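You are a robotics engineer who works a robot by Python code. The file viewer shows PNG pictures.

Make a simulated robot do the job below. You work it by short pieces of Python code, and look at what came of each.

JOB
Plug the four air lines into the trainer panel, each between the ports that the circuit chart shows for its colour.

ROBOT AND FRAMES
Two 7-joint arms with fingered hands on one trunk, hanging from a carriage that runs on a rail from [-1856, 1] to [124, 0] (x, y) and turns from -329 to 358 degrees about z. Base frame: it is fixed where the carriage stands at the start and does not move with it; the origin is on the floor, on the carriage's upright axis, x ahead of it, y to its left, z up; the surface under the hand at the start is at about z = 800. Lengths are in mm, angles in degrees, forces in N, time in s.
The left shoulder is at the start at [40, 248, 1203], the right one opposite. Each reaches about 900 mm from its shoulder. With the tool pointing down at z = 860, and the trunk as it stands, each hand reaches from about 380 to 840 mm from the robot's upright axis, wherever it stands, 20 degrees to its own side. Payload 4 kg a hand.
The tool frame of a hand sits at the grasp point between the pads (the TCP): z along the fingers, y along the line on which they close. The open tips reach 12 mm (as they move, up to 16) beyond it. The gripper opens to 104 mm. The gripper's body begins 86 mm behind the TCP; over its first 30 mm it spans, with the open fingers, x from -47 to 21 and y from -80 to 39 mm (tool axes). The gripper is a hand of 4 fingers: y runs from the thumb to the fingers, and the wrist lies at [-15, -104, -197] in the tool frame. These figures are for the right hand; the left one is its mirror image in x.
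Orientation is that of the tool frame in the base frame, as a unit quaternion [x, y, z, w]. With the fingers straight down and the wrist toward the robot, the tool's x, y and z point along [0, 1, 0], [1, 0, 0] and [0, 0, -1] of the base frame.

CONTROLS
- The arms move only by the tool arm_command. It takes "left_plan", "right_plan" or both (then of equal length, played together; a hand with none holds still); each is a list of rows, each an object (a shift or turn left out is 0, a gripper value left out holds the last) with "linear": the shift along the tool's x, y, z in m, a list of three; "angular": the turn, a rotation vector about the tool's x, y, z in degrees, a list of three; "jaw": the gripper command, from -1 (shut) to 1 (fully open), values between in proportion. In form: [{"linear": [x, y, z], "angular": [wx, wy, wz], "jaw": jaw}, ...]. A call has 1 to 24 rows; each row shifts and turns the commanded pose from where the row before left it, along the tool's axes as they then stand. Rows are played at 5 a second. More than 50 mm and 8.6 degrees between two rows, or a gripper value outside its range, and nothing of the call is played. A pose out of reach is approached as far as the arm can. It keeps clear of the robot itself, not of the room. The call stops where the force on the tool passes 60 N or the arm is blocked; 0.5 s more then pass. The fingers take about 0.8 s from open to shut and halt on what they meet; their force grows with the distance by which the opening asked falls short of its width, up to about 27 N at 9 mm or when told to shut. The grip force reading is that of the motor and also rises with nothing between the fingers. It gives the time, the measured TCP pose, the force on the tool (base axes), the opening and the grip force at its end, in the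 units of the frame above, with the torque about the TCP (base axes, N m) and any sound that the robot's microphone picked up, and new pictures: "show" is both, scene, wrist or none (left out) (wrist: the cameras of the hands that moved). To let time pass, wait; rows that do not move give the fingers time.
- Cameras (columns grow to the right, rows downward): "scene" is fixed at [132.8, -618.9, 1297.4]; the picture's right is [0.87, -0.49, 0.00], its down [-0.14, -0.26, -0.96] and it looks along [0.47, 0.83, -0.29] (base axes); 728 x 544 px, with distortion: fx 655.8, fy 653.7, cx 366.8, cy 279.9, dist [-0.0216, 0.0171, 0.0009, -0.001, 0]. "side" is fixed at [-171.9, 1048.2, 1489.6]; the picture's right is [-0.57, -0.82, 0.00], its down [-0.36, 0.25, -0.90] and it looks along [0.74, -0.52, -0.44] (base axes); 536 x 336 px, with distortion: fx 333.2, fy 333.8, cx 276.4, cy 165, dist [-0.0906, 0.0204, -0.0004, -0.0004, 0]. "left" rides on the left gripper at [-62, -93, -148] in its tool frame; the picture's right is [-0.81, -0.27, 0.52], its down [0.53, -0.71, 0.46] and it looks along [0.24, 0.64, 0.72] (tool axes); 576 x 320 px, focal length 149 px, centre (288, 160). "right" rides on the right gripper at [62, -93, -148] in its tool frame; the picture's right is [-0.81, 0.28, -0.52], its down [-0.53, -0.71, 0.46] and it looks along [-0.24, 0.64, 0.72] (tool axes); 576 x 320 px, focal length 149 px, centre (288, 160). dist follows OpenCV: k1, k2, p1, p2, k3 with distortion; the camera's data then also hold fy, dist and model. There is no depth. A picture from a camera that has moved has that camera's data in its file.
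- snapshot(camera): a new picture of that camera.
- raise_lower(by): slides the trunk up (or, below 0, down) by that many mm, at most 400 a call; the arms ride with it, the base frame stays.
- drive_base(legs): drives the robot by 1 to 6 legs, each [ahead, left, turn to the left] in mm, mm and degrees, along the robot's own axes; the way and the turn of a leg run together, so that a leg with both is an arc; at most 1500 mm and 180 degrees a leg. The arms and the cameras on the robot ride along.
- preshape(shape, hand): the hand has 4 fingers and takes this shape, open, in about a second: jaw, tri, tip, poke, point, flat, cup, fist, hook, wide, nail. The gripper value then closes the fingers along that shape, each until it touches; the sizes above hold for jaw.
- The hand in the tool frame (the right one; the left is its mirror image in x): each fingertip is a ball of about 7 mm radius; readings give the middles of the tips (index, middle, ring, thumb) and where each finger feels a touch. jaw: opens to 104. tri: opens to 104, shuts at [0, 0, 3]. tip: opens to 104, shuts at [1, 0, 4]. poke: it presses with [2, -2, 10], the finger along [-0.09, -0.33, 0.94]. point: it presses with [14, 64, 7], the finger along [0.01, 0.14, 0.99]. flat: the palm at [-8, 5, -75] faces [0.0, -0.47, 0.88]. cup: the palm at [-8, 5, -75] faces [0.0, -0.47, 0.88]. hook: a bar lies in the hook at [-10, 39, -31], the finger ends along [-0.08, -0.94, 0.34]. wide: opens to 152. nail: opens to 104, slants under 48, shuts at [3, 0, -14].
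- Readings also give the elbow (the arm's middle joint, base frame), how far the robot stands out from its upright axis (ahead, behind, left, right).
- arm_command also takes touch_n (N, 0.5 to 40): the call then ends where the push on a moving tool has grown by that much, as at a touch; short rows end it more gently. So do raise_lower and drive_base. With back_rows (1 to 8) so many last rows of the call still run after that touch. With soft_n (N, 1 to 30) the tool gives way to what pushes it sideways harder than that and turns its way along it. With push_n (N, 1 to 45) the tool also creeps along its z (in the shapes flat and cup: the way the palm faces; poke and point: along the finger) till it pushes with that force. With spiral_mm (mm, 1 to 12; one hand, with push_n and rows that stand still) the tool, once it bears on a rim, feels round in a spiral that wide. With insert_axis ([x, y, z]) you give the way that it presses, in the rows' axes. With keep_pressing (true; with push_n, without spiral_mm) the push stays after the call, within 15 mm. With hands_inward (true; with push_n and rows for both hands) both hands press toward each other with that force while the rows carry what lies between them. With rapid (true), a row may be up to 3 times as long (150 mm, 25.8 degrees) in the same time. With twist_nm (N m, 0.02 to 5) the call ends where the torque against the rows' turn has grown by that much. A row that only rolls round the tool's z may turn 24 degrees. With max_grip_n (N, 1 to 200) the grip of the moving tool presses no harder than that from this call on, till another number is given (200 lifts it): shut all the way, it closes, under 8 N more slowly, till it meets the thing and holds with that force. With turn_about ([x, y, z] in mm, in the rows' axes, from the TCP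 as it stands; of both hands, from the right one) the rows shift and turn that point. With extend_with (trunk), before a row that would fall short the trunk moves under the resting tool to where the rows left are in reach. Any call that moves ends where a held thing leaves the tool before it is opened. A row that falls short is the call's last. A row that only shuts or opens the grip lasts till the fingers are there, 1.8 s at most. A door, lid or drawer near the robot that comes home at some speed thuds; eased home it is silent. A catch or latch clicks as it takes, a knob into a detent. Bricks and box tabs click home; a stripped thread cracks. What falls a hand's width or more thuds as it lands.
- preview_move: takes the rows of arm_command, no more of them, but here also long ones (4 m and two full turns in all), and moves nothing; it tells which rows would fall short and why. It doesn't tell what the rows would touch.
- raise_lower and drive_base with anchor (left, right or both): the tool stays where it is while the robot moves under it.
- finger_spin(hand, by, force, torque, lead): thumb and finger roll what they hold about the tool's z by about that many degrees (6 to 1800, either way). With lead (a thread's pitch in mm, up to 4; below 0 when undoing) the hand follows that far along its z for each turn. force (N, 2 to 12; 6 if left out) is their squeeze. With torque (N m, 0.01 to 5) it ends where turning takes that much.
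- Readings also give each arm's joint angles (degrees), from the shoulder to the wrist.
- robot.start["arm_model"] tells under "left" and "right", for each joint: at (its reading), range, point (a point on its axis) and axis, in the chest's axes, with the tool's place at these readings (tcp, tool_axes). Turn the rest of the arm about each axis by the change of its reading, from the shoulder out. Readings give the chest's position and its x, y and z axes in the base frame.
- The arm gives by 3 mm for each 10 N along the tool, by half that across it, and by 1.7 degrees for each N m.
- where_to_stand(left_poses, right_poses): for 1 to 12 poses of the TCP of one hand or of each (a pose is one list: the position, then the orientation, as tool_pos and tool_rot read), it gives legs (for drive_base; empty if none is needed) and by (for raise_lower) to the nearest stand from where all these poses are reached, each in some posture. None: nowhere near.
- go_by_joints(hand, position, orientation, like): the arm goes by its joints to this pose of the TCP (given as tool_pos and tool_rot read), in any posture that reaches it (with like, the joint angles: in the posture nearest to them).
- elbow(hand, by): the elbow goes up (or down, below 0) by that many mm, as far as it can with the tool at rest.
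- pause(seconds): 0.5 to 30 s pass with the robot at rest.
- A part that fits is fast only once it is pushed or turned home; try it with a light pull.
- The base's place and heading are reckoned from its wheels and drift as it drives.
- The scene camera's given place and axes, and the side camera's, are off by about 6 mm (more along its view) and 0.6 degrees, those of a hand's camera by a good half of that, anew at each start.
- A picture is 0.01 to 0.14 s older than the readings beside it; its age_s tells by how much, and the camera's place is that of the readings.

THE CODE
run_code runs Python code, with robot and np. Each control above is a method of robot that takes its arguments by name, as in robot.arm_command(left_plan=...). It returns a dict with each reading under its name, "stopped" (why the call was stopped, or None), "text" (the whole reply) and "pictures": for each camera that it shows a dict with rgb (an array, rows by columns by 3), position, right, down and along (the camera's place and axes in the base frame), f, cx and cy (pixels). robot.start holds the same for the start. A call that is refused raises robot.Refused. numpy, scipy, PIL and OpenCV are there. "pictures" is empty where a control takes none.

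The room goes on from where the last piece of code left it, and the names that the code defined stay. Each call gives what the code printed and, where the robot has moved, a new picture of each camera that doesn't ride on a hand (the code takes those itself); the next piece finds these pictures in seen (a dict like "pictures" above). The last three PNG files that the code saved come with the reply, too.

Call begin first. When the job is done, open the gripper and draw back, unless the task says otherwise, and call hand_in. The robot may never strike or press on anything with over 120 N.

Request:
begin()

```text
The code runs in /workdir/runs/start0.
time_s: 0.0
left_tool_pos: [319.5, 423.7, 1355.6]
left_tool_rot: [0.707, 0.707, 0.0, 0.0]
left_force: [0.4, 0.6, 0.7]
left_wrist_torque: [0.01, 0.01, -0.02]
left_opening: 103.4
left_grasp_force: 0.0
left_shape: jaw
left_fingertips: [[-6.1, 57.5, 2.8], [10.9, 58.7, 4.6], [27.8, 59.6, 0.8], [0.9, -59.0, 1.9]]
left_joint angles: [42.6, 111.3, 9.3, 110.8, 115.3, -95.8, 22.8]
left_elbow: [-18.9, 550.2, 1312.5]
right_tool_pos: [525.6, 65.0, 1261.6]
right_tool_rot: [0.707, 0.707, 0.001, 0.0]
right_force: [0.3, 0.1, -0.2]
right_wrist_torque: [0.01, 0.01, 0.01]
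right_opening: 103.7
right_grasp_force: 0.0
right_shape: jaw
right_fingertips: [[6.0, 57.9, 2.5], [-11.1, 59.7, 4.4], [-28.9, 59.8, 0.0], [-0.2, -59.1, 2.1]]
right_joint angles: [117.9, 10.1, -82.9, 83.1, -99.5, 94.3, -107.9]
right_elbow: [326.0, -276.4, 1357.9]
trunk travel left (down, up): [-325.0, 438.0]
robot x, y, heading: [2.2, 1.8, -0.2]
stands out: [602.0, 94.0, 626.0, 342.0]
chest position: [0.3, 0.1, 1203.0]
chest axes: [[1.0, 0.0, 0.0], [0.0, 1.0, 0.0], [0.0, 0.0, 1.0]]
at 0 s; pictures: scene, side
```

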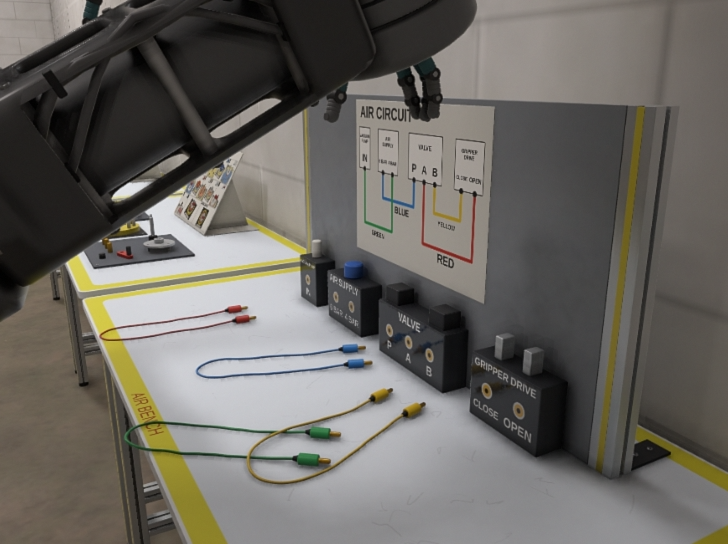

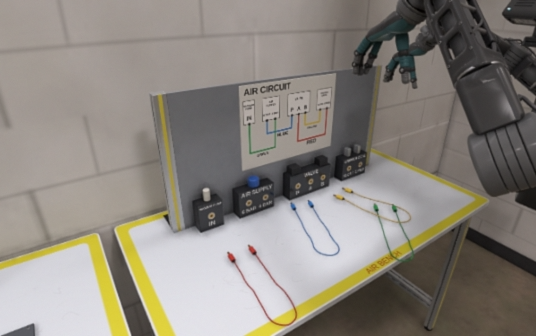

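```python
import numpy as np, cv2
from PIL import Image
print(robot.start.keys())
for k,v in robot.start.items():
    if k not in('pictures','text'): print(k,v)
for c,p in robot.start['pictures'].items():
    print(c,{k:v for k,v in p.items() if k!='rgb'})
for c in ['left','right']:
    r=robot.snapshot(camera=c)
    p=r['pictures'][c]
    print(c,{k:v for k,v in p.items() if k!='rgb'})
    Image.fromarray(p['rgb']).resize((1152,640),Image.LANCZOS).save(f'{c}.png')
im=Image.fromarray(robot.start['pictures']['scene']['rgb'])
im.crop((280,80,600,480)).resize((1120,1400),Image.LANCZOS).save('sc.png')
```

```text
dict_keys(['stopped', 'text', 'time_s', 'left_tool_pos', 'left_tool_rot', 'left_force', 'left_wrist_torque', 'left_opening', 'left_grasp_force', 'left_shape', 'left_fingertips', 'left_joint angles', 'left_elbow', 'right_tool_pos', 'right_tool_rot', 'right_force', 'right_wrist_torque', 'right_opening', 'right_grasp_force', 'right_shape', 'right_fingertips', 'right_joint angles', 'right_elbow', 'trunk travel left (down, up)', 'robot x, y, heading', 'stands out', 'chest position', 'chest axes', 'pictures', 'arm_model'])
stopped None
time_s 0.0
left_tool_pos [319.5, 423.7, 1355.6]
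left_tool_rot [0.707, 0.707, 0.0, 0.0]
left_force [0.4, 0.6, 0.7]
left_wrist_torque [0.01, 0.01, -0.02]
left_opening 103.4
left_grasp_force 0.0
left_shape jaw
left_fingertips [[-6.1, 57.5, 2.8], [10.9, 58.7, 4.6], [27.8, 59.6, 0.8], [0.9, -59.0, 1.9]]
left_joint angles [42.6, 111.3, 9.3, 110.8, 115.3, -95.8, 22.8]
left_elbow [-18.9, 550.2, 1312.5]
right_tool_pos [525.6, 65.0, 1261.6]
right_tool_rot [0.707, 0.707, 0.001, 0.0]
right_force [0.3, 0.1, -0.2]
right_wrist_torque [0.01, 0.01, 0.01]
right_opening 103.7
right_grasp_force 0.0
right_shape jaw
right_fingertips [[6.0, 57.9, 2.5], [-11.1, 59.7, 4.4], [-28.9, 59.8, 0.0], [-0.2, -59.1, 2.1]]
right_joint angles [117.9, 10.1, -82.9, 83.1, -99.5, 94.3, -107.9]
right_elbow [326.0, -276.4, 1357.9]
trunk travel left (down, up) [-325.0, 438.0]
robot x, y, heading [2.2, 1.8, -0.2]
stands out [602.0, 94.0, 626.0, 342.0]
chest position [0.3, 0.1, 1203.0]
chest axes [[1.0, 0.0, 0.0], [0.0, 1.0, 0.0], [0.0, 0.0, 1.0]]
arm_model {'left': {'at': [42.61, 111.27, 9.27, 110.79, 115.29, -95.83, 22.82], 'range': [[-66.0, 170.0], [-23.0, 147.0], [-147.0, 147.0], [2.0, 144.0], [-164.0, 164.0], [-115.0, 115.0], [-172.0, 172.0]], 'point': [[40.0, 176.5, 0.0], [40.0, 248.3, 0.0], [16.1, 339.0, 26.0], [-20.5, 548.8, 110.6], [54.8, 531.6, 198.0], [215.2, 439.5, 349.4], [248.3, 439.5, 305.4]], 'axis': [[0.0, -1.0, 0.0], [0.736, 0.0, 0.677], [0.2456, -0.9319, -0.267], [0.7412, 0.3581, -0.5678], [-0.6713, 0.3854, -0.6331], [-0.3095, -0.9219, -0.2331], [-0.6019, 0.0002, 0.7986]], 'slides': [False, False, False, False, False, False, False], 'tcp': [319.7, 424.5, 152.1], 'tool_axes': [[-0.0002, 1.0, -0.0004], [1.0, 0.0002, 0.0001], [0.0001, -0.0004, -1.0]]}, 'right': {'at': [117.93, 10.09, -82.93, 83.1, -99.53, 94.25, -107.9], 'range': [[-66.0, 170.0],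 [-23.0, 147.0], [-147.0, 147.0], [2.0, 144.0], [-164.0, 164.0], [-115.0, 115.0], [-172.0, 172.0]], 'point': [[40.0, -176.5, 0.0], [40.0, -248.3, 0.0], [124.7, -265.3, 44.9], [325.2, -275.1, 155.5], [373.9, -177.3, 196.3], [421.6, 49.5, 254.7], [454.7, 49.6, 210.8]], 'axis': [[0.0, -1.0, 0.0], [0.4684, 0.0, -0.8835], [0.8699, -0.1752, 0.4611], [-0.4839, -0.1213, 0.8667], [0.1997, 0.9489, 0.2442], [-0.7602, 0.3073, -0.5725], [0.6018, 0.0008, -0.7987]], 'slides': [False, False, False, False, False, False, False], 'tcp': [526.0, 64.7, 57.5], 'tool_axes': [[-0.0005, 1.0, 0.0006], [1.0, 0.0005, 0.0], [0.0, 0.0006, -1.0]]}}
scene {'position': array([ 132.8, -618.9, 1297.4]), 'right': array([ 0.8723, -0.4889,  0.    ]), 'down': array([-0.143 , -0.2551, -0.9563]), 'along': array([ 0.4675,  0.8342, -0.2925]), 'f': 655.8, 'cx': 366.8, 'cy': 279.9, 'fy': 653.7, 'dist': array([-0.0216,  0.0171,  0.0009, -0.001 ,  0.    ]), 'model': 'radial', 'age_s': 0.026}
right {'position': array([ 434. ,  127.1, 1409.7]), 'right': array([ 0.2741, -0.8114,  0.5162]), 'down': array([-0.7129, -0.5317, -0.4571]), 'along': array([ 0.6453, -0.2427, -0.7243]), 'f': 148.8, 'cx': 288.0, 'cy': 160.0, 'age_s': 0.033}
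left {'position': array([ 227.7,  360.8, 1503.9]), 'right': array([-0.2746, -0.8096, -0.5188]), 'down': array([-0.714 ,  0.5331, -0.4538]), 'along': array([ 0.6441,  0.2458, -0.7244]), 'f': 148.8, 'cx': 288.0, 'cy': 160.0, 'age_s': 0.035}
side {'position': array([-171.9, 1048.2, 1489.6]), 'right': array([-0.5736, -0.8191,  0.    ]), 'down': array([-0.3573,  0.2502, -0.8998]), 'along': array([ 0.7371, -0.5161, -0.4362]), 'f': 333.2, 'cx': 276.4, 'cy': 165.0, 'fy': 333.8, 'dist': array([-0.0906,  0.0204, -0.0004, -0.0004,  0.    ]), 'model': 'radial', 'age_s': 0.029}
left {'position': array([ 227.7,  360.8, 1503.9]), 'right': array([-0.2746, -0.8096, -0.5188]), 'down': array([-0.714 ,  0.5331, -0.4538]), 'along': array([ 0.6441,  0.2458, -0.7244]), 'f': 148.8, 'cx': 288.0, 'cy': 160.0, 'age_s': 0.035}
right {'position': array([ 434. ,  127.1, 1409.7]), 'right': array([ 0.2741, -0.8114,  0.5162]), 'down': array([-0.7129, -0.5317, -0.4571]), 'along': array([ 0.6453, -0.2427, -0.7243]), 'f': 148.8, 'cx': 288.0, 'cy': 160.0, 'age_s': 0.033}
at 0 s; pictures: left.png, right.png, sc.png
```

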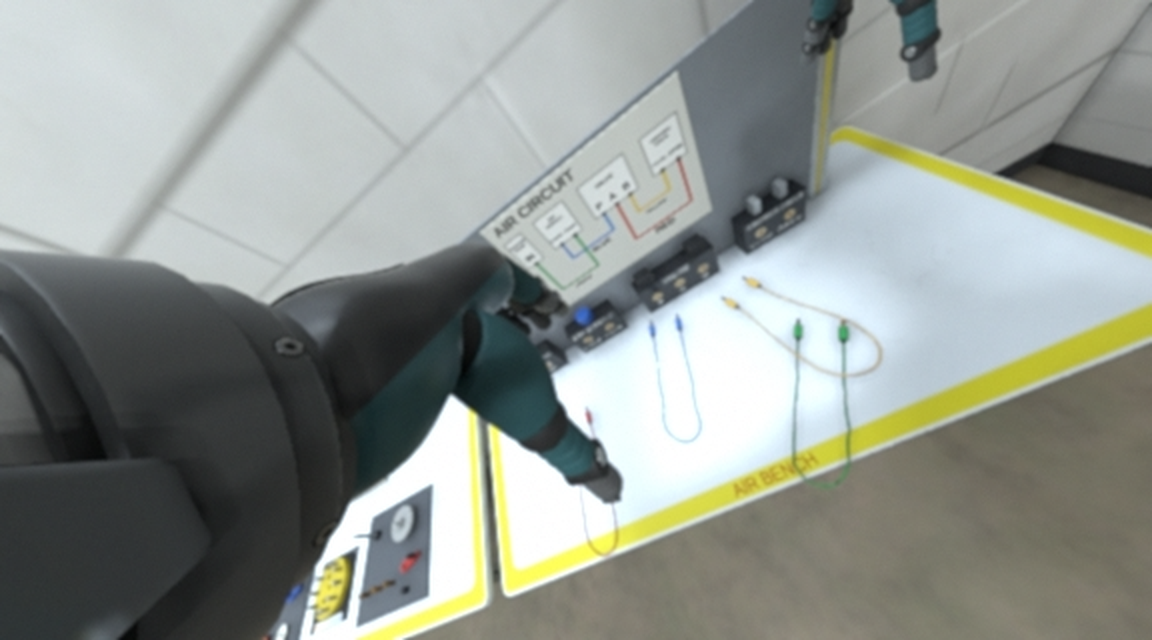

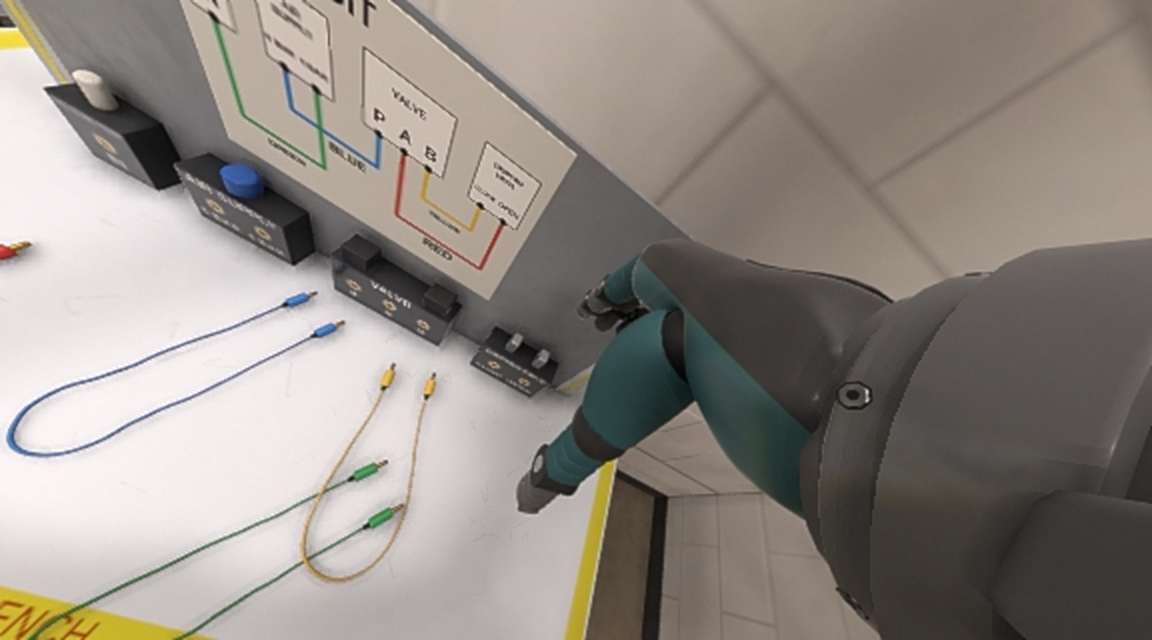

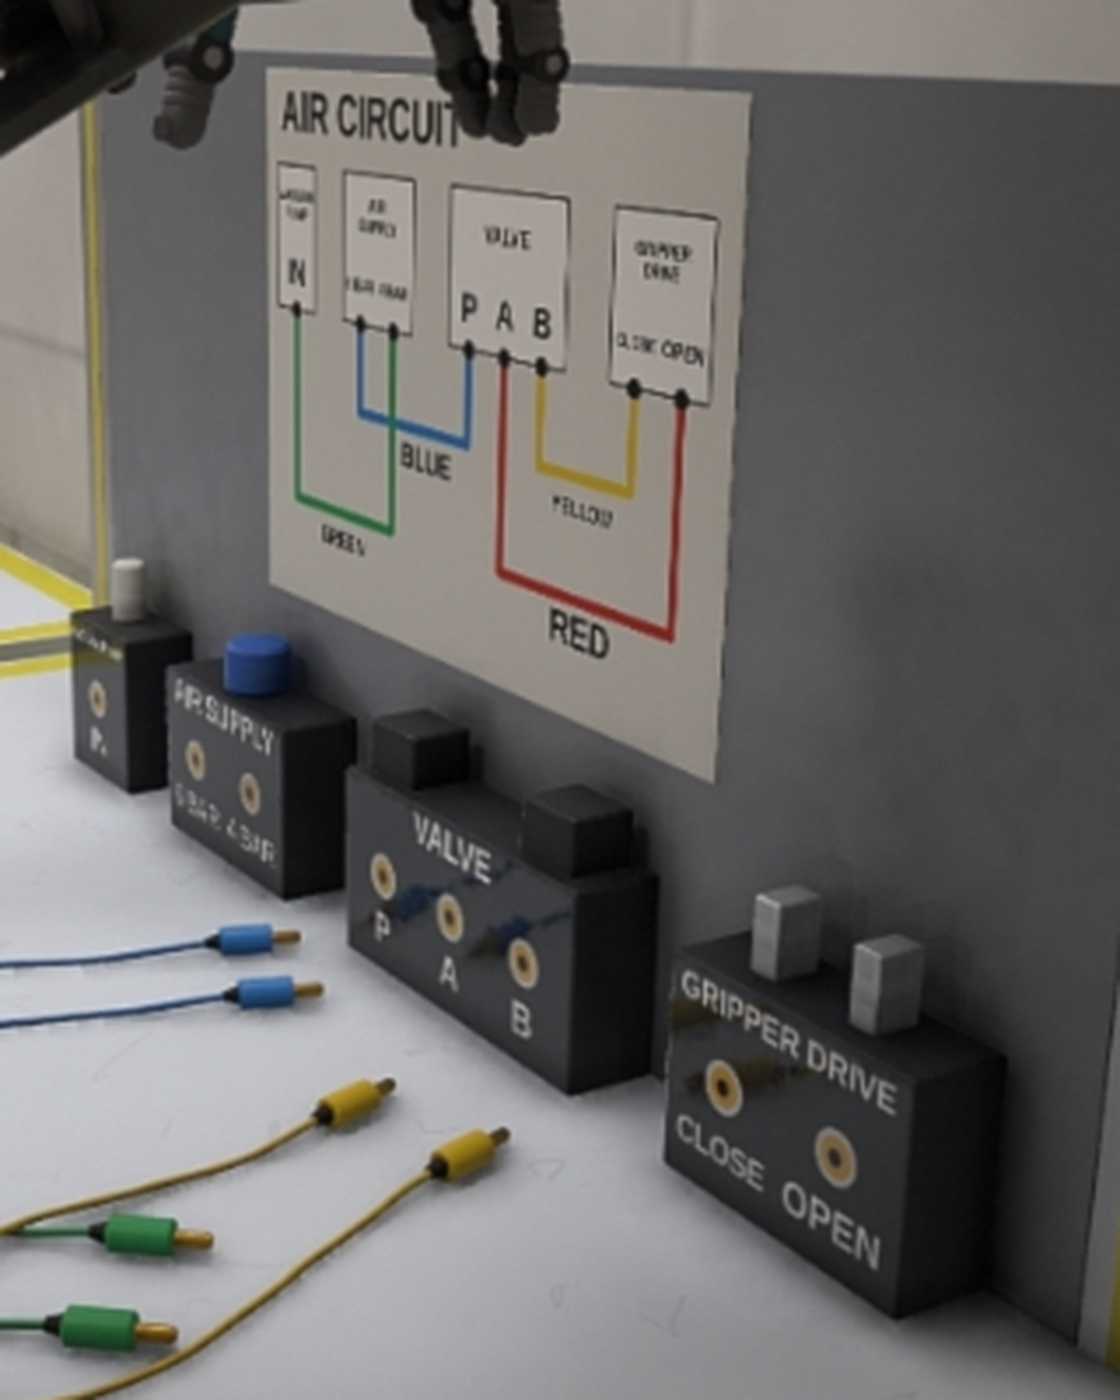

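```python
from scipy.spatial.transform import Rotation as Rot
from PIL import ImageDraw
np.set_printoptions(precision=2,suppress=True,linewidth=160)
def KD(p):
    K=np.array([[p['f'],0,p['cx']],[0,p.get('fy',p['f']),p['cy']],[0,0,1.]])
    return K,np.array(p.get('dist',np.zeros(5)),float)
def camR(p): return np.array([p['right'],p['down'],p['along']],float)
def ray(p,uv):
    K,D=KD(p)
    xy=cv2.undistortPoints(np.array([[uv]],float),K,D)[0,0]
    d=camR(p).T@np.array([xy[0],xy[1],1.]); return np.array(p['position'],float),d/np.linalg.norm(d)
def proj(p,X):
    K,D=KD(p); X=np.atleast_2d(np.array(X,float))
    Xc=(X-p['position'])@camR(p).T
    uv,_=cv2.projectPoints(Xc,np.zeros(3),np.zeros(3),K,D); return uv[:,0].squeeze()
def onplane(p,uv,val,ax=2):
    o,d=ray(p,uv); return o+d*(val-o[ax])/d[ax]
def tri(obs):
    A=np.zeros((3,3));b=np.zeros(3);rs=[]
    for p,uv in obs:
        o,d=ray(p,uv);M=np.eye(3)-np.outer(d,d);A+=M;b+=M@o;rs.append((o,M))
    X=np.linalg.solve(A,b);return X,[round(float(np.linalg.norm(M@(X-o))),1) for o,M in rs]
def zoom(p,box,s,name,pts=None,grid=10):
    rgb=p['rgb'] if isinstance(p,dict) else p
    x0,y0,x1,y1=[int(round(b)) for b in box]
    im=Image.fromarray(rgb).crop((x0,y0,x1,y1)).resize(((x1-x0)*s,(y1-y0)*s),Image.BICUBIC)
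    d=ImageDraw.Draw(im)
    if grid:
        for x in range((x0//grid+1)*grid,x1,grid):
            X=(x-x0+.5)*s; d.line([(X,0),(X,6)],fill=(255,0,255)); 
            if (x//grid)%2==0 or s*grid>=40: d.text((X-8,8),str(x),fill=(255,0,255))
        for y in range((y0//grid+1)*grid,y1,grid):
            Y=(y-y0+.5)*s; d.line([(0,Y),(6,Y)],fill=(255,0,255)); 
            if (y//grid)%2==0 or s*grid>=40: d.text((8,Y-5),str(y),fill=(255,0,255))
    if pts is not None:
        for u,v in np.atleast_2d(pts):
            X=(u-x0+.5)*s;Y=(v-y0+.5)*s
            d.line([(X-5,Y),(X+5,Y)],fill=(255,0,255));d.line([(X,Y-5),(X,Y+5)],fill=(255,0,255))
    if name: im.save(name)
    return im
S0=robot.start['pictures']['scene'];D0=robot.start['pictures']['side']
R0=robot.snapshot(camera='right')['pictures']['right'];L0=robot.snapshot(camera='left')['pictures']['left']
zoom(S0,(280,230,560,480),5,'a.png')
zoom(D0,(180,130,430,280),6,'b.png')
zoom(R0,(0,20,300,290),5,'c.png')
```

```text
at 0 s; pictures: a.png, b.png, c.png
```

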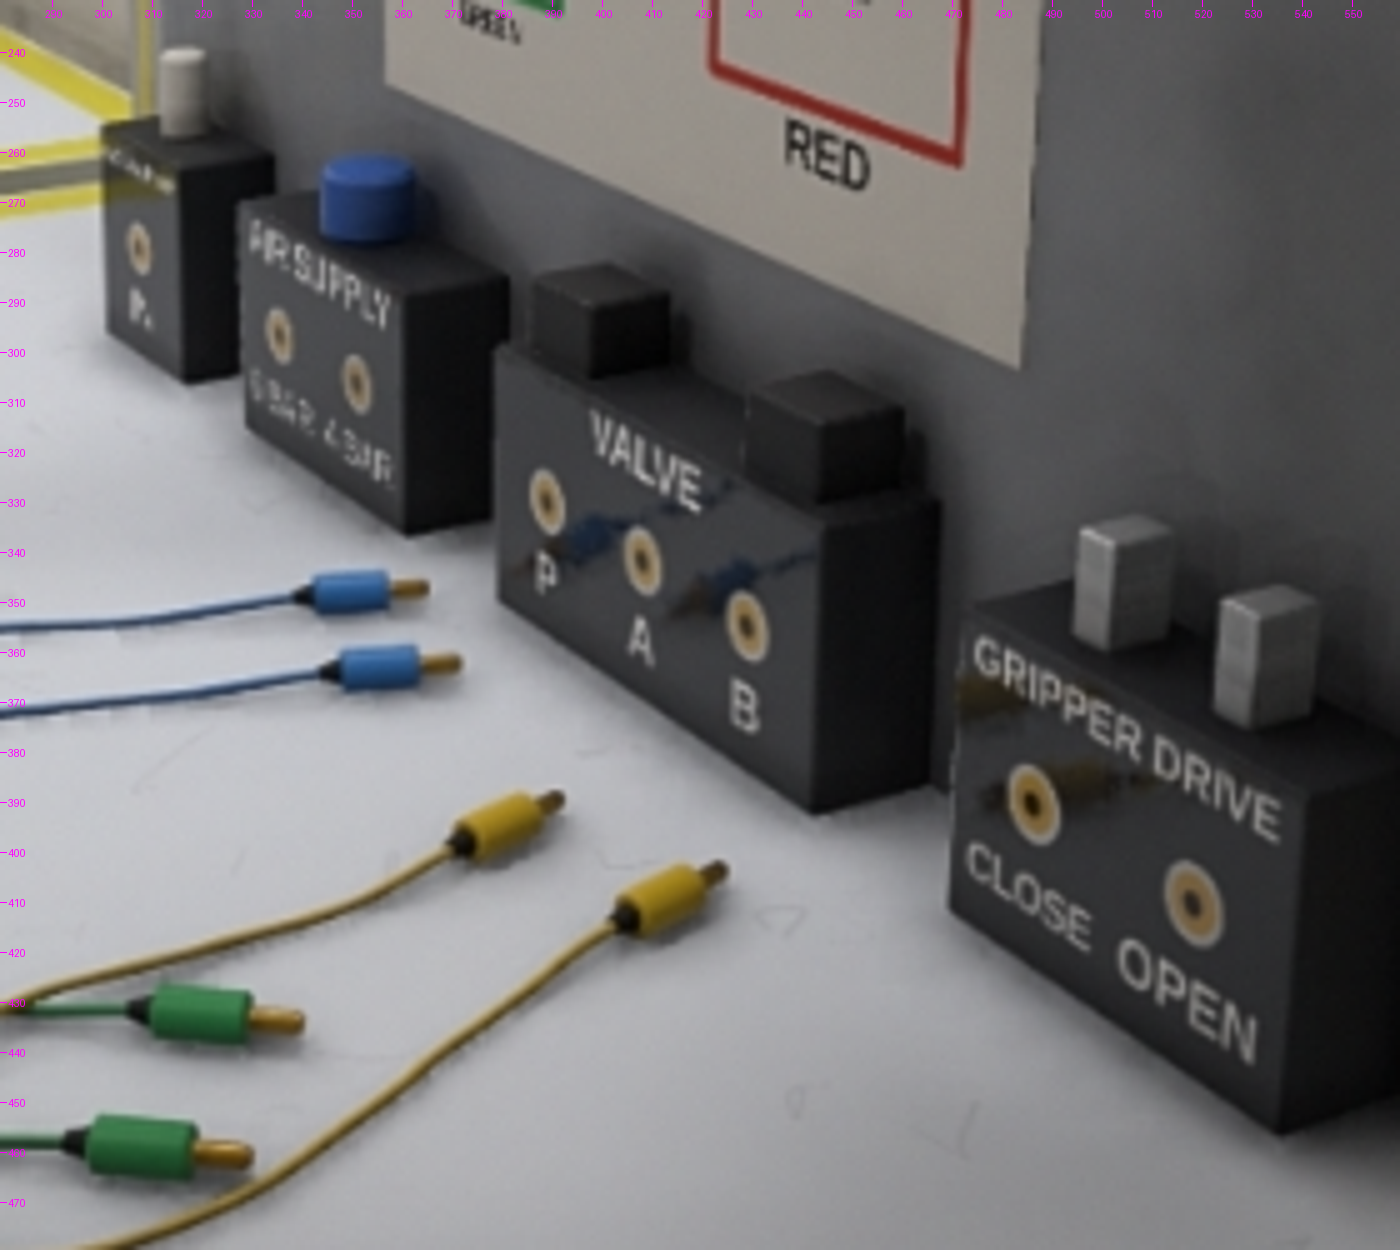

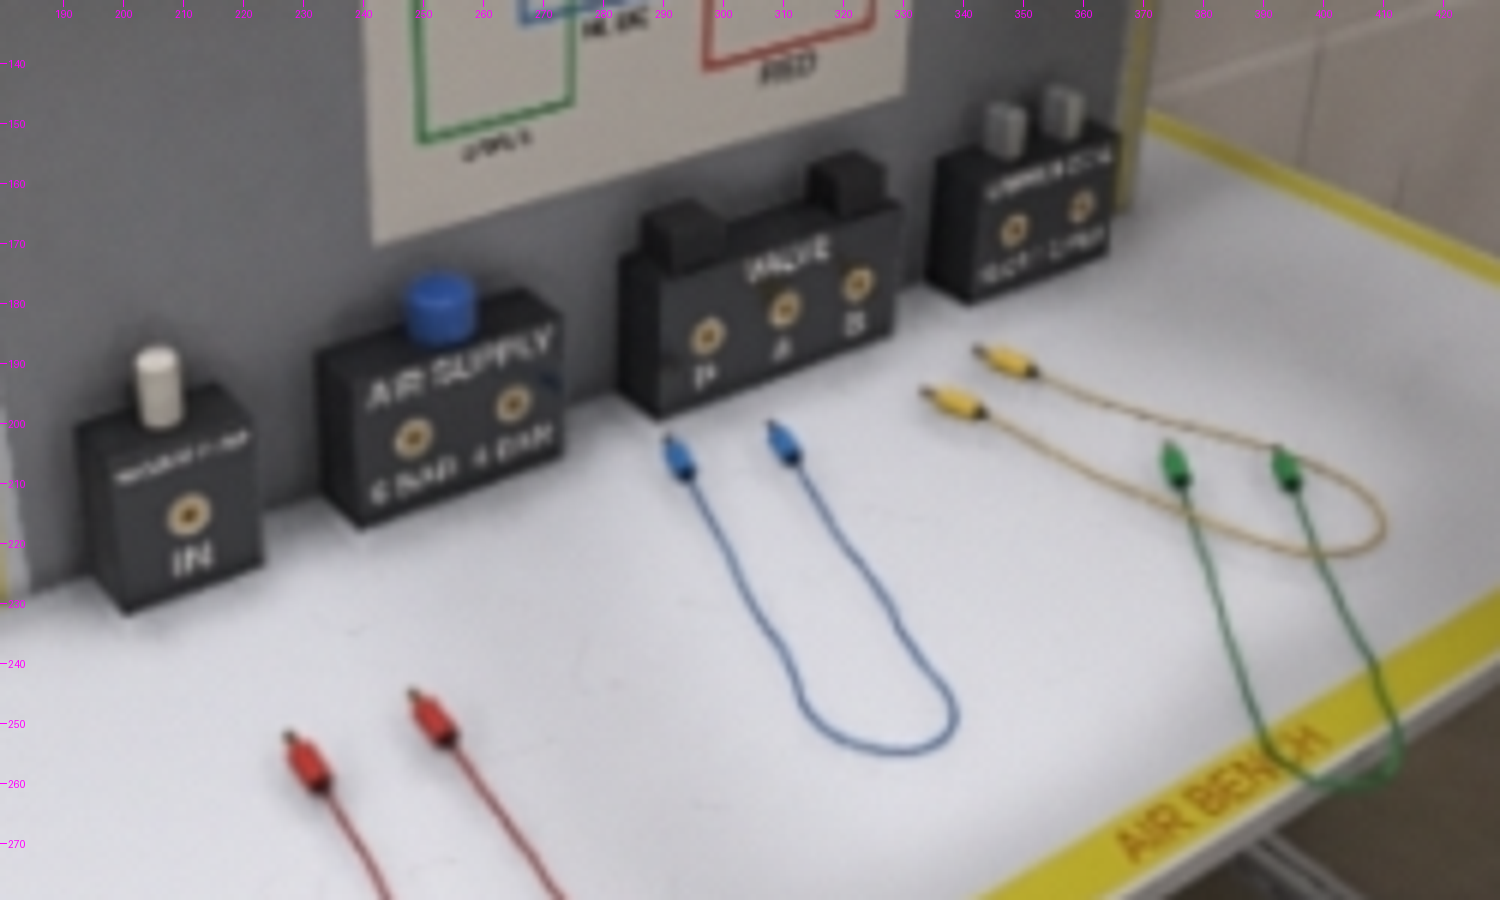

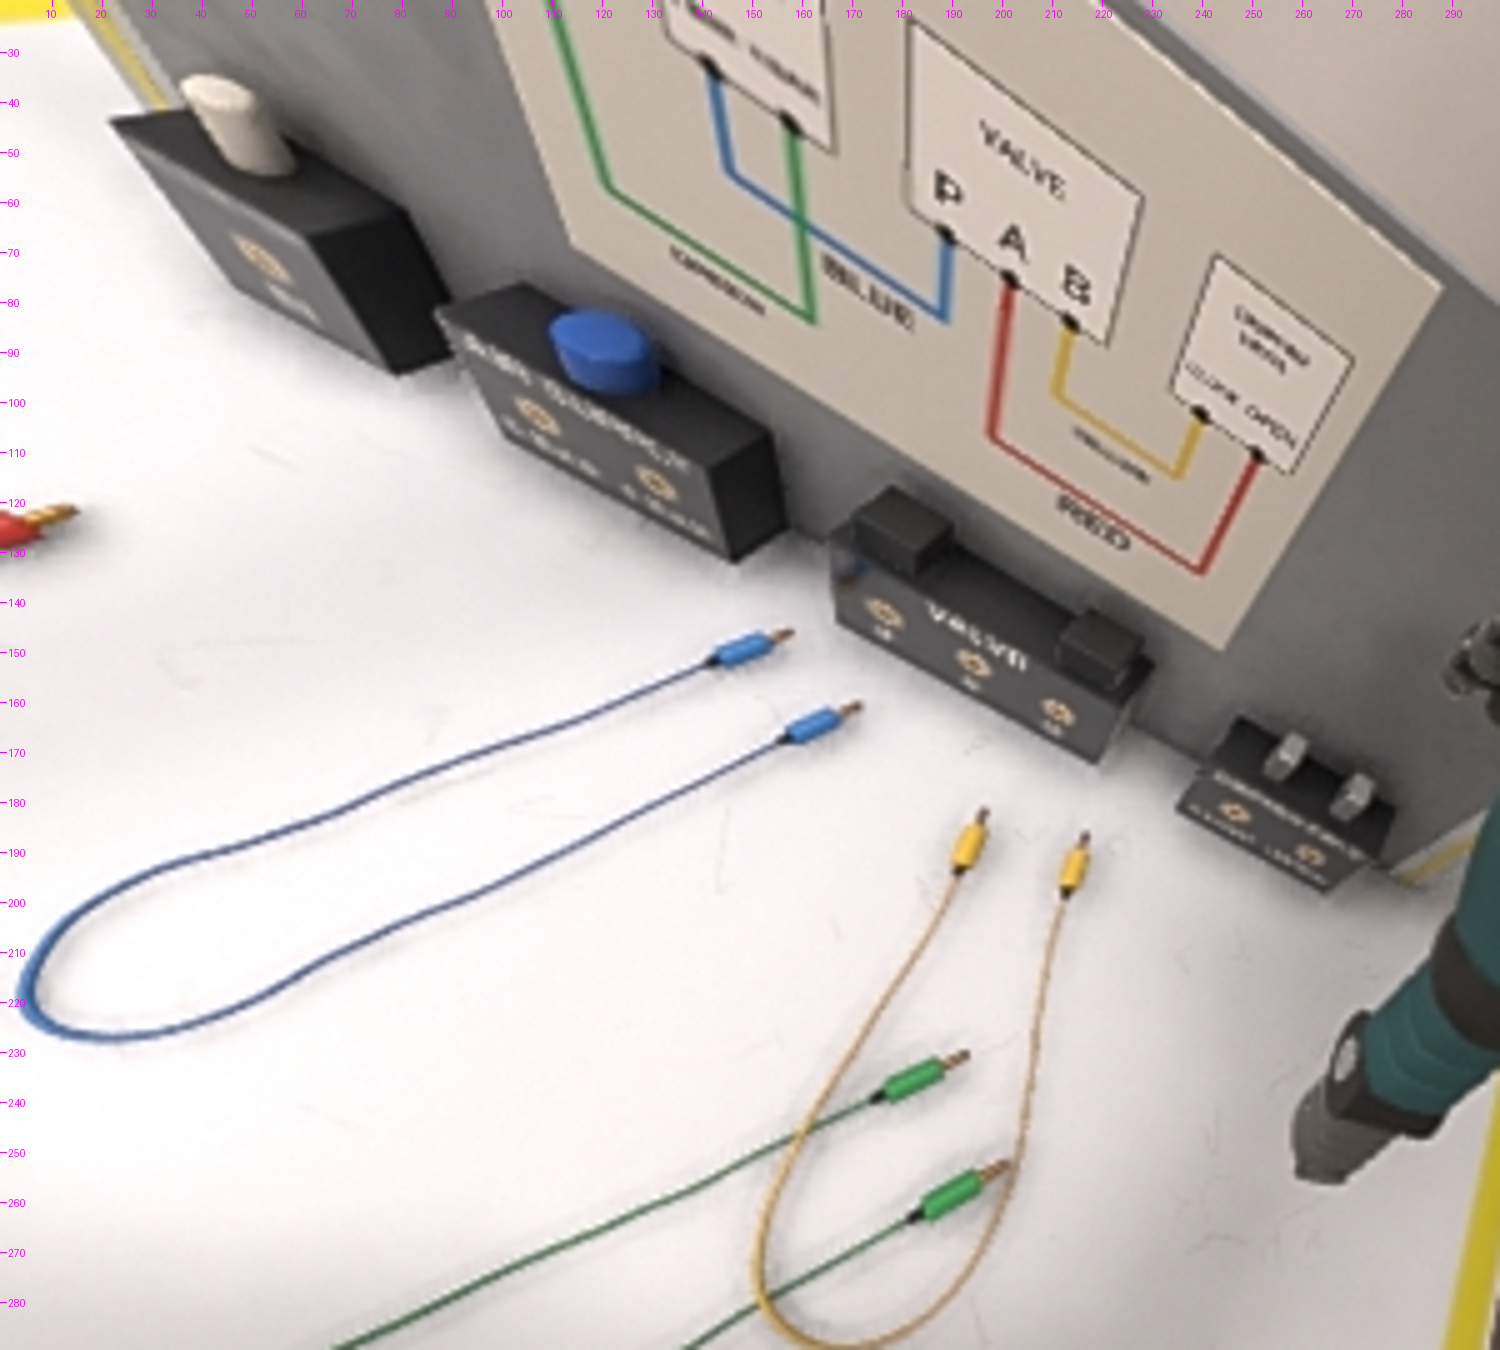

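```python
def zc(box,s): return lambda X,Y:(box[0]+X/s-.5,box[1]+Y/s-.5)
a=zc((280,230),5);b=zc((180,130),6);c=zc((0,20),5)
obs0={
'IN':[a(140,248),b(189,514),c(261,256)],
'6':[a(279,335),b(414,438),c(538,415)],
'4':[a(357,384),b(513,403),c(656,484)],
'P':[a(547,501),b(708,335),c(884,613)],
'A':[a(643,561),b(785,309),c(973,663)],
'B':[a(747,626),b(857,284),c(1058,712)],
'CL':[a(1033,804),b(1014,230),c(1235,812)],
'OP':[a(1193,903),b(1082,206),c(1310,855)],
'b1tip':[a(429,587),b(668,436),c(793,632)],
'b1back':[a(296,597),b(690,482),c(709,663)],
'b2tip':[a(462,662),b(771,422),c(861,705)],
'b2back':[a(322,673),b(798,466),c(780,741)],
'y1tip':[a(562,797),b(921,390),c(985,809)],
'y1back':[a(453,848),b(988,414),c(958,876)],
'y2tip':[a(726,868),b(974,349),c(1086,833)],
'y2back':[a(616,920),b(1038,374),c(1065,899)],
'g1tip':[a(304,1022),b(1168,442),c(968,1054)],
'g1back':[a(130,1010),b(1184,490),c(873,1100)],
'g2tip':[a(253,1157),b(1278,446),c(1008,1164)],
'g2back':[a(65,1141),b(1295,494),c(911,1219)],
}
P0={}
for k,o in obs0.items():
    X,e=tri(zip([S0,D0,R0],o));P0[k]=X;print(k,X,e, tri(zip([S0,D0],o[:2]))[0])
zoom(S0,(80,280,280,500),6,'a.png')
zoom(D0,(200,230,330,336),10,'b.png')
```

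```text
IN [709.01 702.34 862.74] [8.0, 5.9, 9.3] [713.03 697.18 858.15]
6 [708.05 558.94 861.54] [7.8, 6.6, 8.8] [711.12 552.76 857.86]
4 [707.81 489.5  860.82] [8.3, 6.4, 9.0] [711.06 482.67 857.56]
P [707.47 341.06 860.15] [8.3, 7.4, 9.3] [709.52 332.93 857.94]
A [707.8  276.93 859.03] [8.4, 8.2, 9.6] [709.17 268.22 857.35]
B [708.01 212.38 857.84] [8.0, 7.9, 8.7] [708.91 204.33 856.97]
CL [707.76  62.4  856.34] [7.9, 9.0, 8.7] [706.89  54.37 856.93]
OP [707.12  -7.94 856.21] [7.9, 9.5, 8.9] [705.54 -15.88 857.52]
b1tip [684.61 389.35 813.13] [8.7, 7.3, 9.2] [687.15 381.65 810.57]
b1back [638.39 407.74 811.39] [7.9, 7.9, 8.3] [640.15 400.66 808.84]
b2tip [661.76 324.12 811.99] [8.8, 7.8, 8.9] [663.75 316.16 810.02]
b2back [614.79 342.13 810.93] [8.5, 8.6, 8.7] [616.32 334.15 808.77]
y1tip [637.6  215.81 810.3 ] [9.0, 8.5, 8.8] [638.78 207.44 809.37]
y1back [589.12 201.91 810.51] [8.6, 8.1, 8.2] [590.21 193.74 809.73]
y2tip [656.49 148.13 810.03] [9.1, 8.7, 9.1] [657.23 139.51 809.8 ]
y2back [607.7  135.15 809.76] [9.3, 8.2, 7.6] [608.76 127.78 809.66]
g1tip [498.94 130.85 809.13] [9.3, 8.1, 7.6] [500.32 122.73 808.9 ]
g1back [459.16 162.53 807.62] [9.0, 8.4, 6.3] [460.2  155.49 807.19]
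g2tip [455.38  75.25 808.24] [9.4, 8.1, 6.7] [456.55  67.88 808.47]
g2back [415.95 108.31 806.73] [8.8, 7.8, 5.2] [417.04 102.34 806.62]
at 0 s; pictures: a.png, b.png
```

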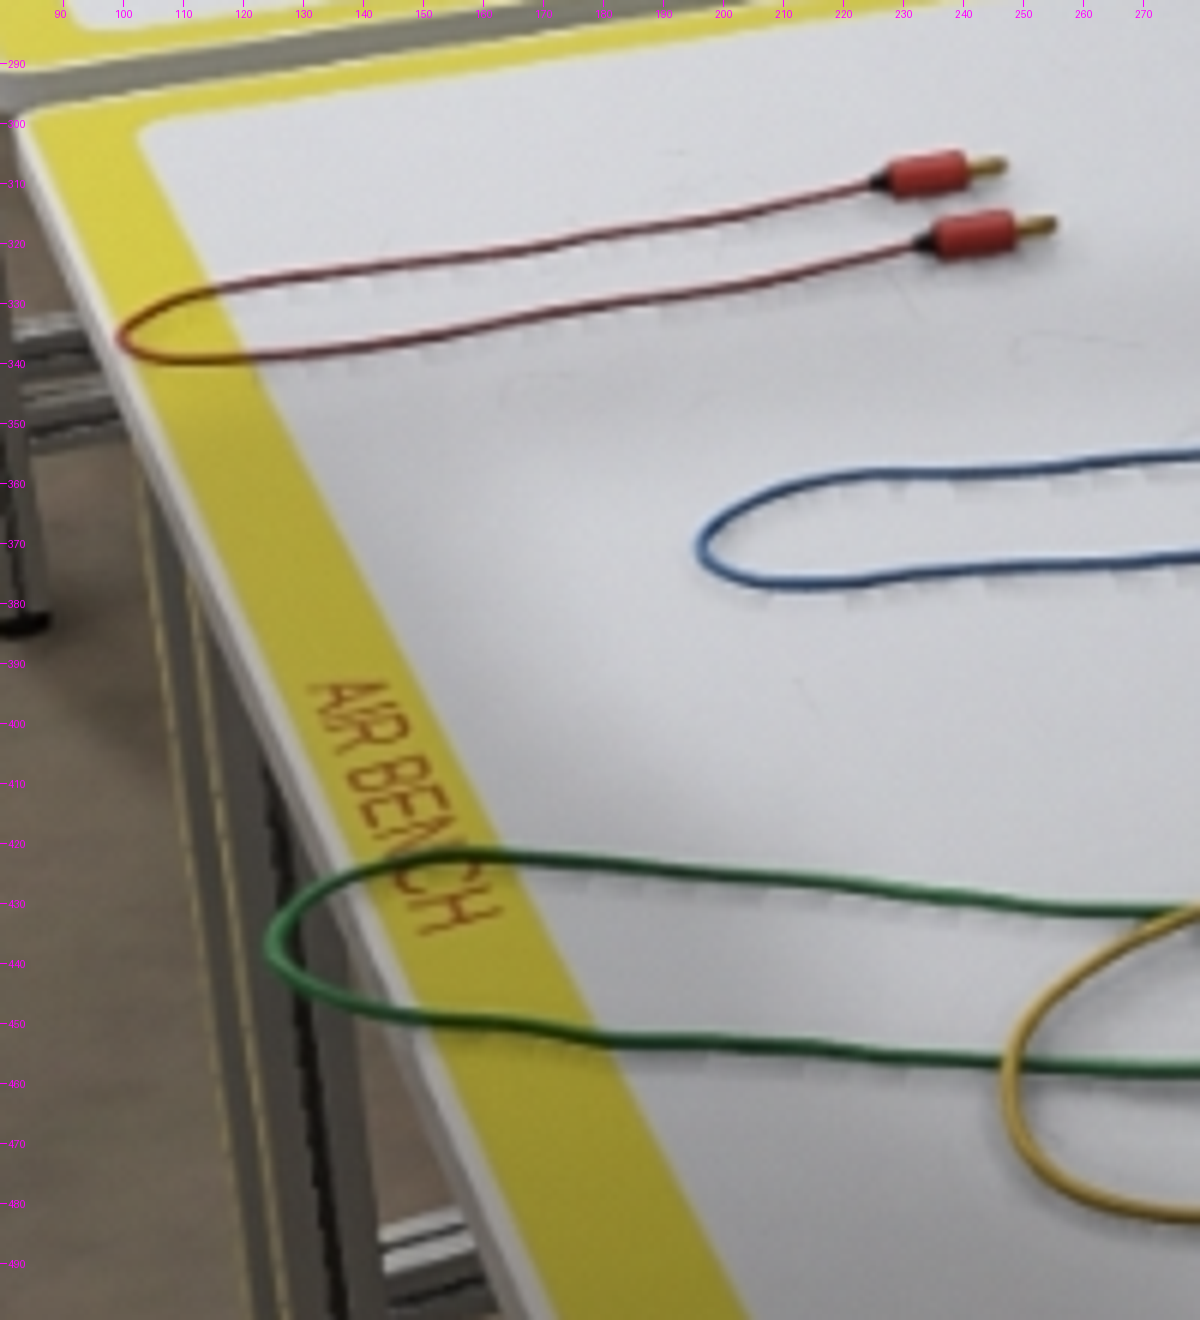

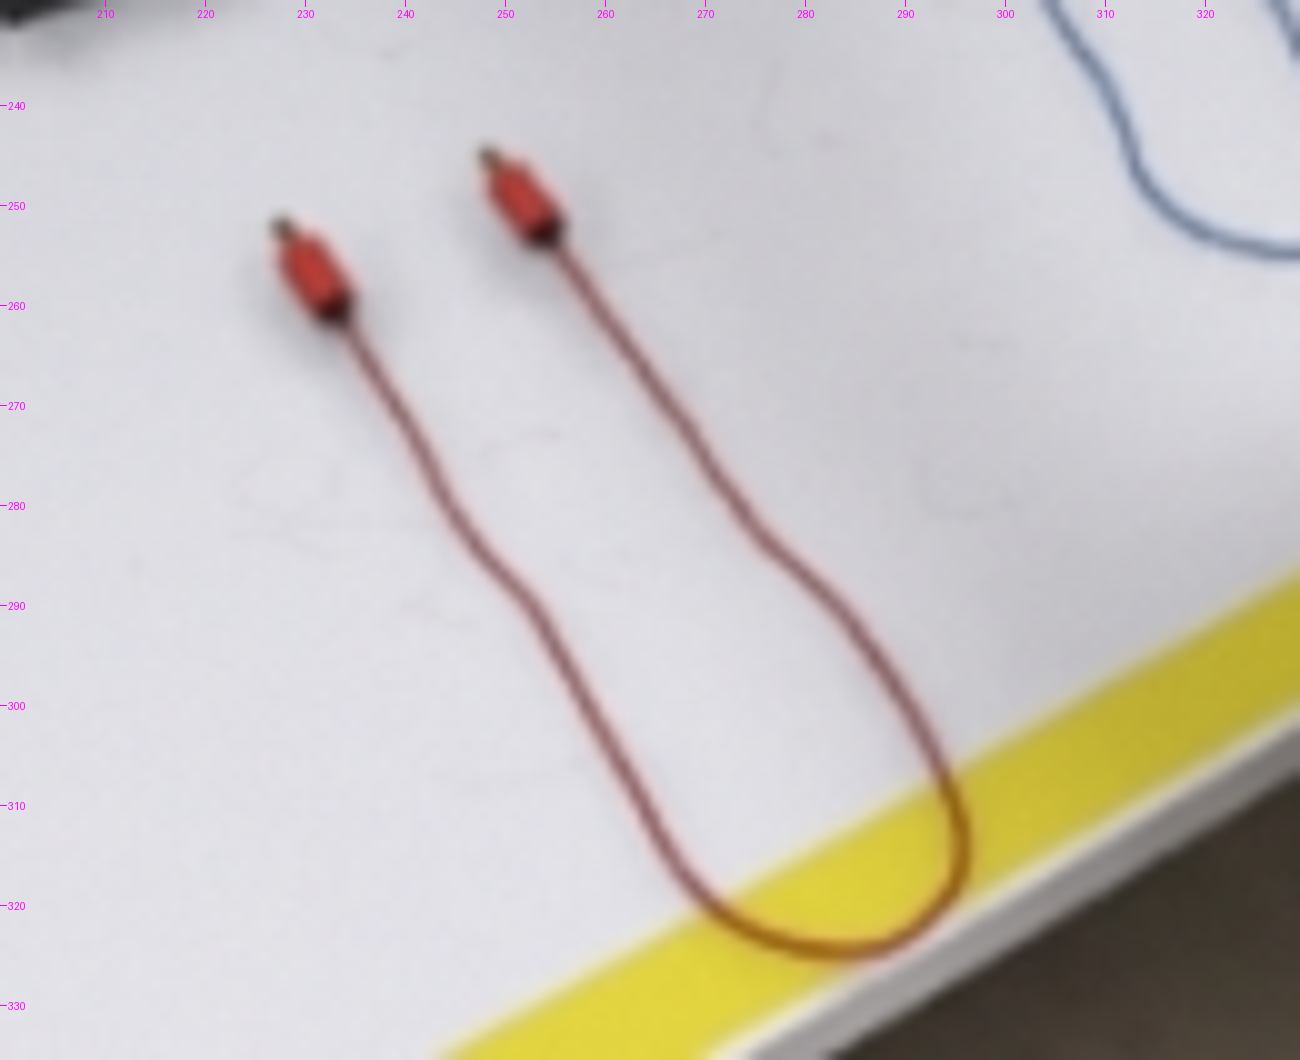

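```python
def ortho(p,z=805,xr=(200,800),yr=(-150,850),s=1.4):
    W=int((yr[1]-yr[0])*s);H=int((xr[1]-xr[0])*s)
    yy,xx=np.meshgrid(yr[1]-np.arange(W)/s,xr[1]-np.arange(H)/s)
    X=np.stack([xx,yy,np.full_like(xx,z)],-1).reshape(-1,3)
    K,D=KD(p);Xc=(X-p['position'])@camR(p).T
    x=Xc[:,0]/Xc[:,2];y=Xc[:,1]/Xc[:,2];r2=x*x+y*y
    rad=1+D[0]*r2+D[1]*r2**2+D[4]*r2**3
    xd=x*rad+2*D[2]*x*y+D[3]*(r2+2*x*x);yd=y*rad+D[2]*(r2+2*y*y)+2*D[3]*x*y
    u=K[0,0]*xd+K[0,2];v=K[1,1]*yd+K[1,2];u[Xc[:,2]<=0]=-9
    im=cv2.remap(p['rgb'],u.reshape(H,W).astype('f'),v.reshape(H,W).astype('f'),cv2.INTER_CUBIC)
    im=Image.fromarray(im);d=ImageDraw.Draw(im)
    st=100 if s<3 else 20
    for x in range(int(np.ceil(xr[0]/st))*st,int(xr[1]),st): d.text((2,(xr[1]-x)*s-5),'- %d'%x,fill=(255,0,255))
    for y in range(int(np.ceil(yr[0]/st))*st,int(yr[1]),st): d.text(((yr[1]-y)*s-1,2),'| %d'%y,fill=(255,0,255))
    return im
ortho(S0).save('a.png')
for sh in ['tip','nail','tri','jaw']:
    r=robot.preshape(shape=sh,hand='left'); print(sh,r['left_opening'],r['left_fingertips'])
    for j in [-0.4,-0.7]:
        r=robot.arm_command(left_plan=[{'jaw':j}]); print('  ',j,r['left_opening'],r['left_fingertips'])
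print(r['text'])
for uv in [(306,105),(627,106),(678,107)]: print(onplane(S0,uv,760,0))
a=zc((280,230),5)
for XY in [(815,812),(935,782),(1283,1135),(408,535),(188,384)]: print(onplane(S0,a(*XY),800))
for XY in [(820,525),(1305,795),(403,295),(1265,600)]: print(onplane(S0,a(*XY),708,0))
```

```text
tip 103.1 [[-0.5, 58.0, 3.4], [9.6, -3.0, -40.9], [24.9, -7.7, -51.2], [0.9, -59.0, 1.9]]
   -0.4 30.7 [[-1.0, 19.8, 2.5], [8.7, -2.8, -48.5], [24.3, -7.3, -56.5], [-0.6, -21.8, 1.7]]
   -0.7 16.2 [[-0.8, 13.9, 3.7], [9.3, -5.0, -47.2], [24.7, -6.8, -54.7], [-0.2, -15.1, 2.7]]
nail 95.4 [[0.5, 55.6, 2.9], [9.3, -5.0, -47.2], [24.7, -6.8, -54.7], [0.0, -59.0, 2.1]]
   -0.4 29.7 [[-2.0, 20.6, -14.2], [8.5, -4.0, -48.7], [24.7, -6.6, -55.5], [-2.7, -20.0, -15.8]]
   -0.7 15.1 [[-3.1, 13.7, -14.1], [8.5, -4.0, -48.7], [24.7, -6.6, -55.5], [-3.0, -15.4, -14.6]]
tri 93.0 [[-7.7, 58.2, 3.4], [9.7, 55.1, 3.9], [25.2, -6.8, -55.7], [-1.4, -56.4, 2.1]]
   -0.4 31.8 [[-8.0, 21.5, 4.2], [8.6, 21.8, 4.4], [25.1, -6.9, -55.6], [-0.1, -22.1, 2.3]]
   -0.7 14.9 [[-9.7, 14.0, 3.9], [8.8, 14.1, 3.9], [25.1, -6.9, -55.6], [-0.1, -13.4, 1.7]]
jaw 95.2 [[-5.9, 53.3, 4.0], [11.4, 55.9, 5.0], [27.6, 50.4, 1.7], [-0.1, -57.4, 1.9]]
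   -0.4 30.6 [[-5.9, 18.5, 2.7], [12.1, 21.1, 3.6], [26.7, 22.9, 0.1], [0.9, -20.0, 2.0]]
   -0.7 14.3 [[-6.1, 15.3, 3.7], [11.8, 15.2, 4.4], [27.0, 16.2, -0.9], [0.5, -16.1, 3.3]]
time_s: 17.6
left_tool_pos: [319.5, 423.7, 1355.6]
left_tool_rot: [0.707, 0.707, 0.0, 0.0]
left_force: [0.0, 0.2, 0.1]
left_mean force: [-0.19, -0.15, 0.08]
left_wrist_torque: [-0.04, 0.0, 0.0]
left_opening: 14.3
left_grasp_force: 0.1
left_shape: jaw
left_fingertips: [[-6.1, 15.3, 3.7], [11.8, 15.2, 4.4], [27.0, 16.2, -0.9], [0.5, -16.1, 3.3]]
left_joint angles: [42.6, 111.3, 9.3, 110.8, 115.3, -95.8, 22.8]
left_elbow: [-18.9, 550.2, 1312.5]
right_tool_pos: [525.6, 65.0, 1261.6]
right_tool_rot: [0.707, 0.707, 0.001, 0.0]
right_force: [-0.3, -0.2, -0.9]
right_mean force: [-0.15, 0.11, -0.04]
right_wrist_torque: [0.03, -0.02, 0.03]
right_opening: 103.7
right_grasp_force: 0.0
right_shape: jaw
right_fingertips: [[6.0, 57.9, 2.5], [-11.1, 59.7, 4.4], [-28.9, 59.8, 0.0], [-0.2, -59.1, 2.1]]
right_joint angles: [117.9, 10.1, -82.9, 83.1, -99.5, 94.3, -107.9]
right_elbow: [326.0, -276.4, 1357.9]
left joints allow a turn about the tool's z of: [100.0, -100.0]
trunk travel left (down, up): [-325.0, 438.0]
robot x, y, heading: [2.2, 1.8, -0.2]
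stands out: [602.0, 94.0, 626.0, 342.0]
chest position: [0.3, 0.1, 1203.0]
chest axes: [[1.0, 0.0, 0.0], [0.0, 1.0, 0.0], [0.0, 0.0, 1.0]]
[ 760.    780.46 1244.15]
[ 760.    -99.37 1270.57]
[ 760.   -164.34 1271.78]
[725.39 180.93 800.  ]
[773.97 179.25 800.  ]
[723.36 -42.97 800.  ]
[725.96 463.07 800.  ]
[727.12 674.42 800.  ]
[708.   160.56 913.28]
[708.   -55.13 912.73]
[708.   433.8  913.17]
[708.   -35.09 960.35]
at 18 s; pictures: scene, side, a.png
```

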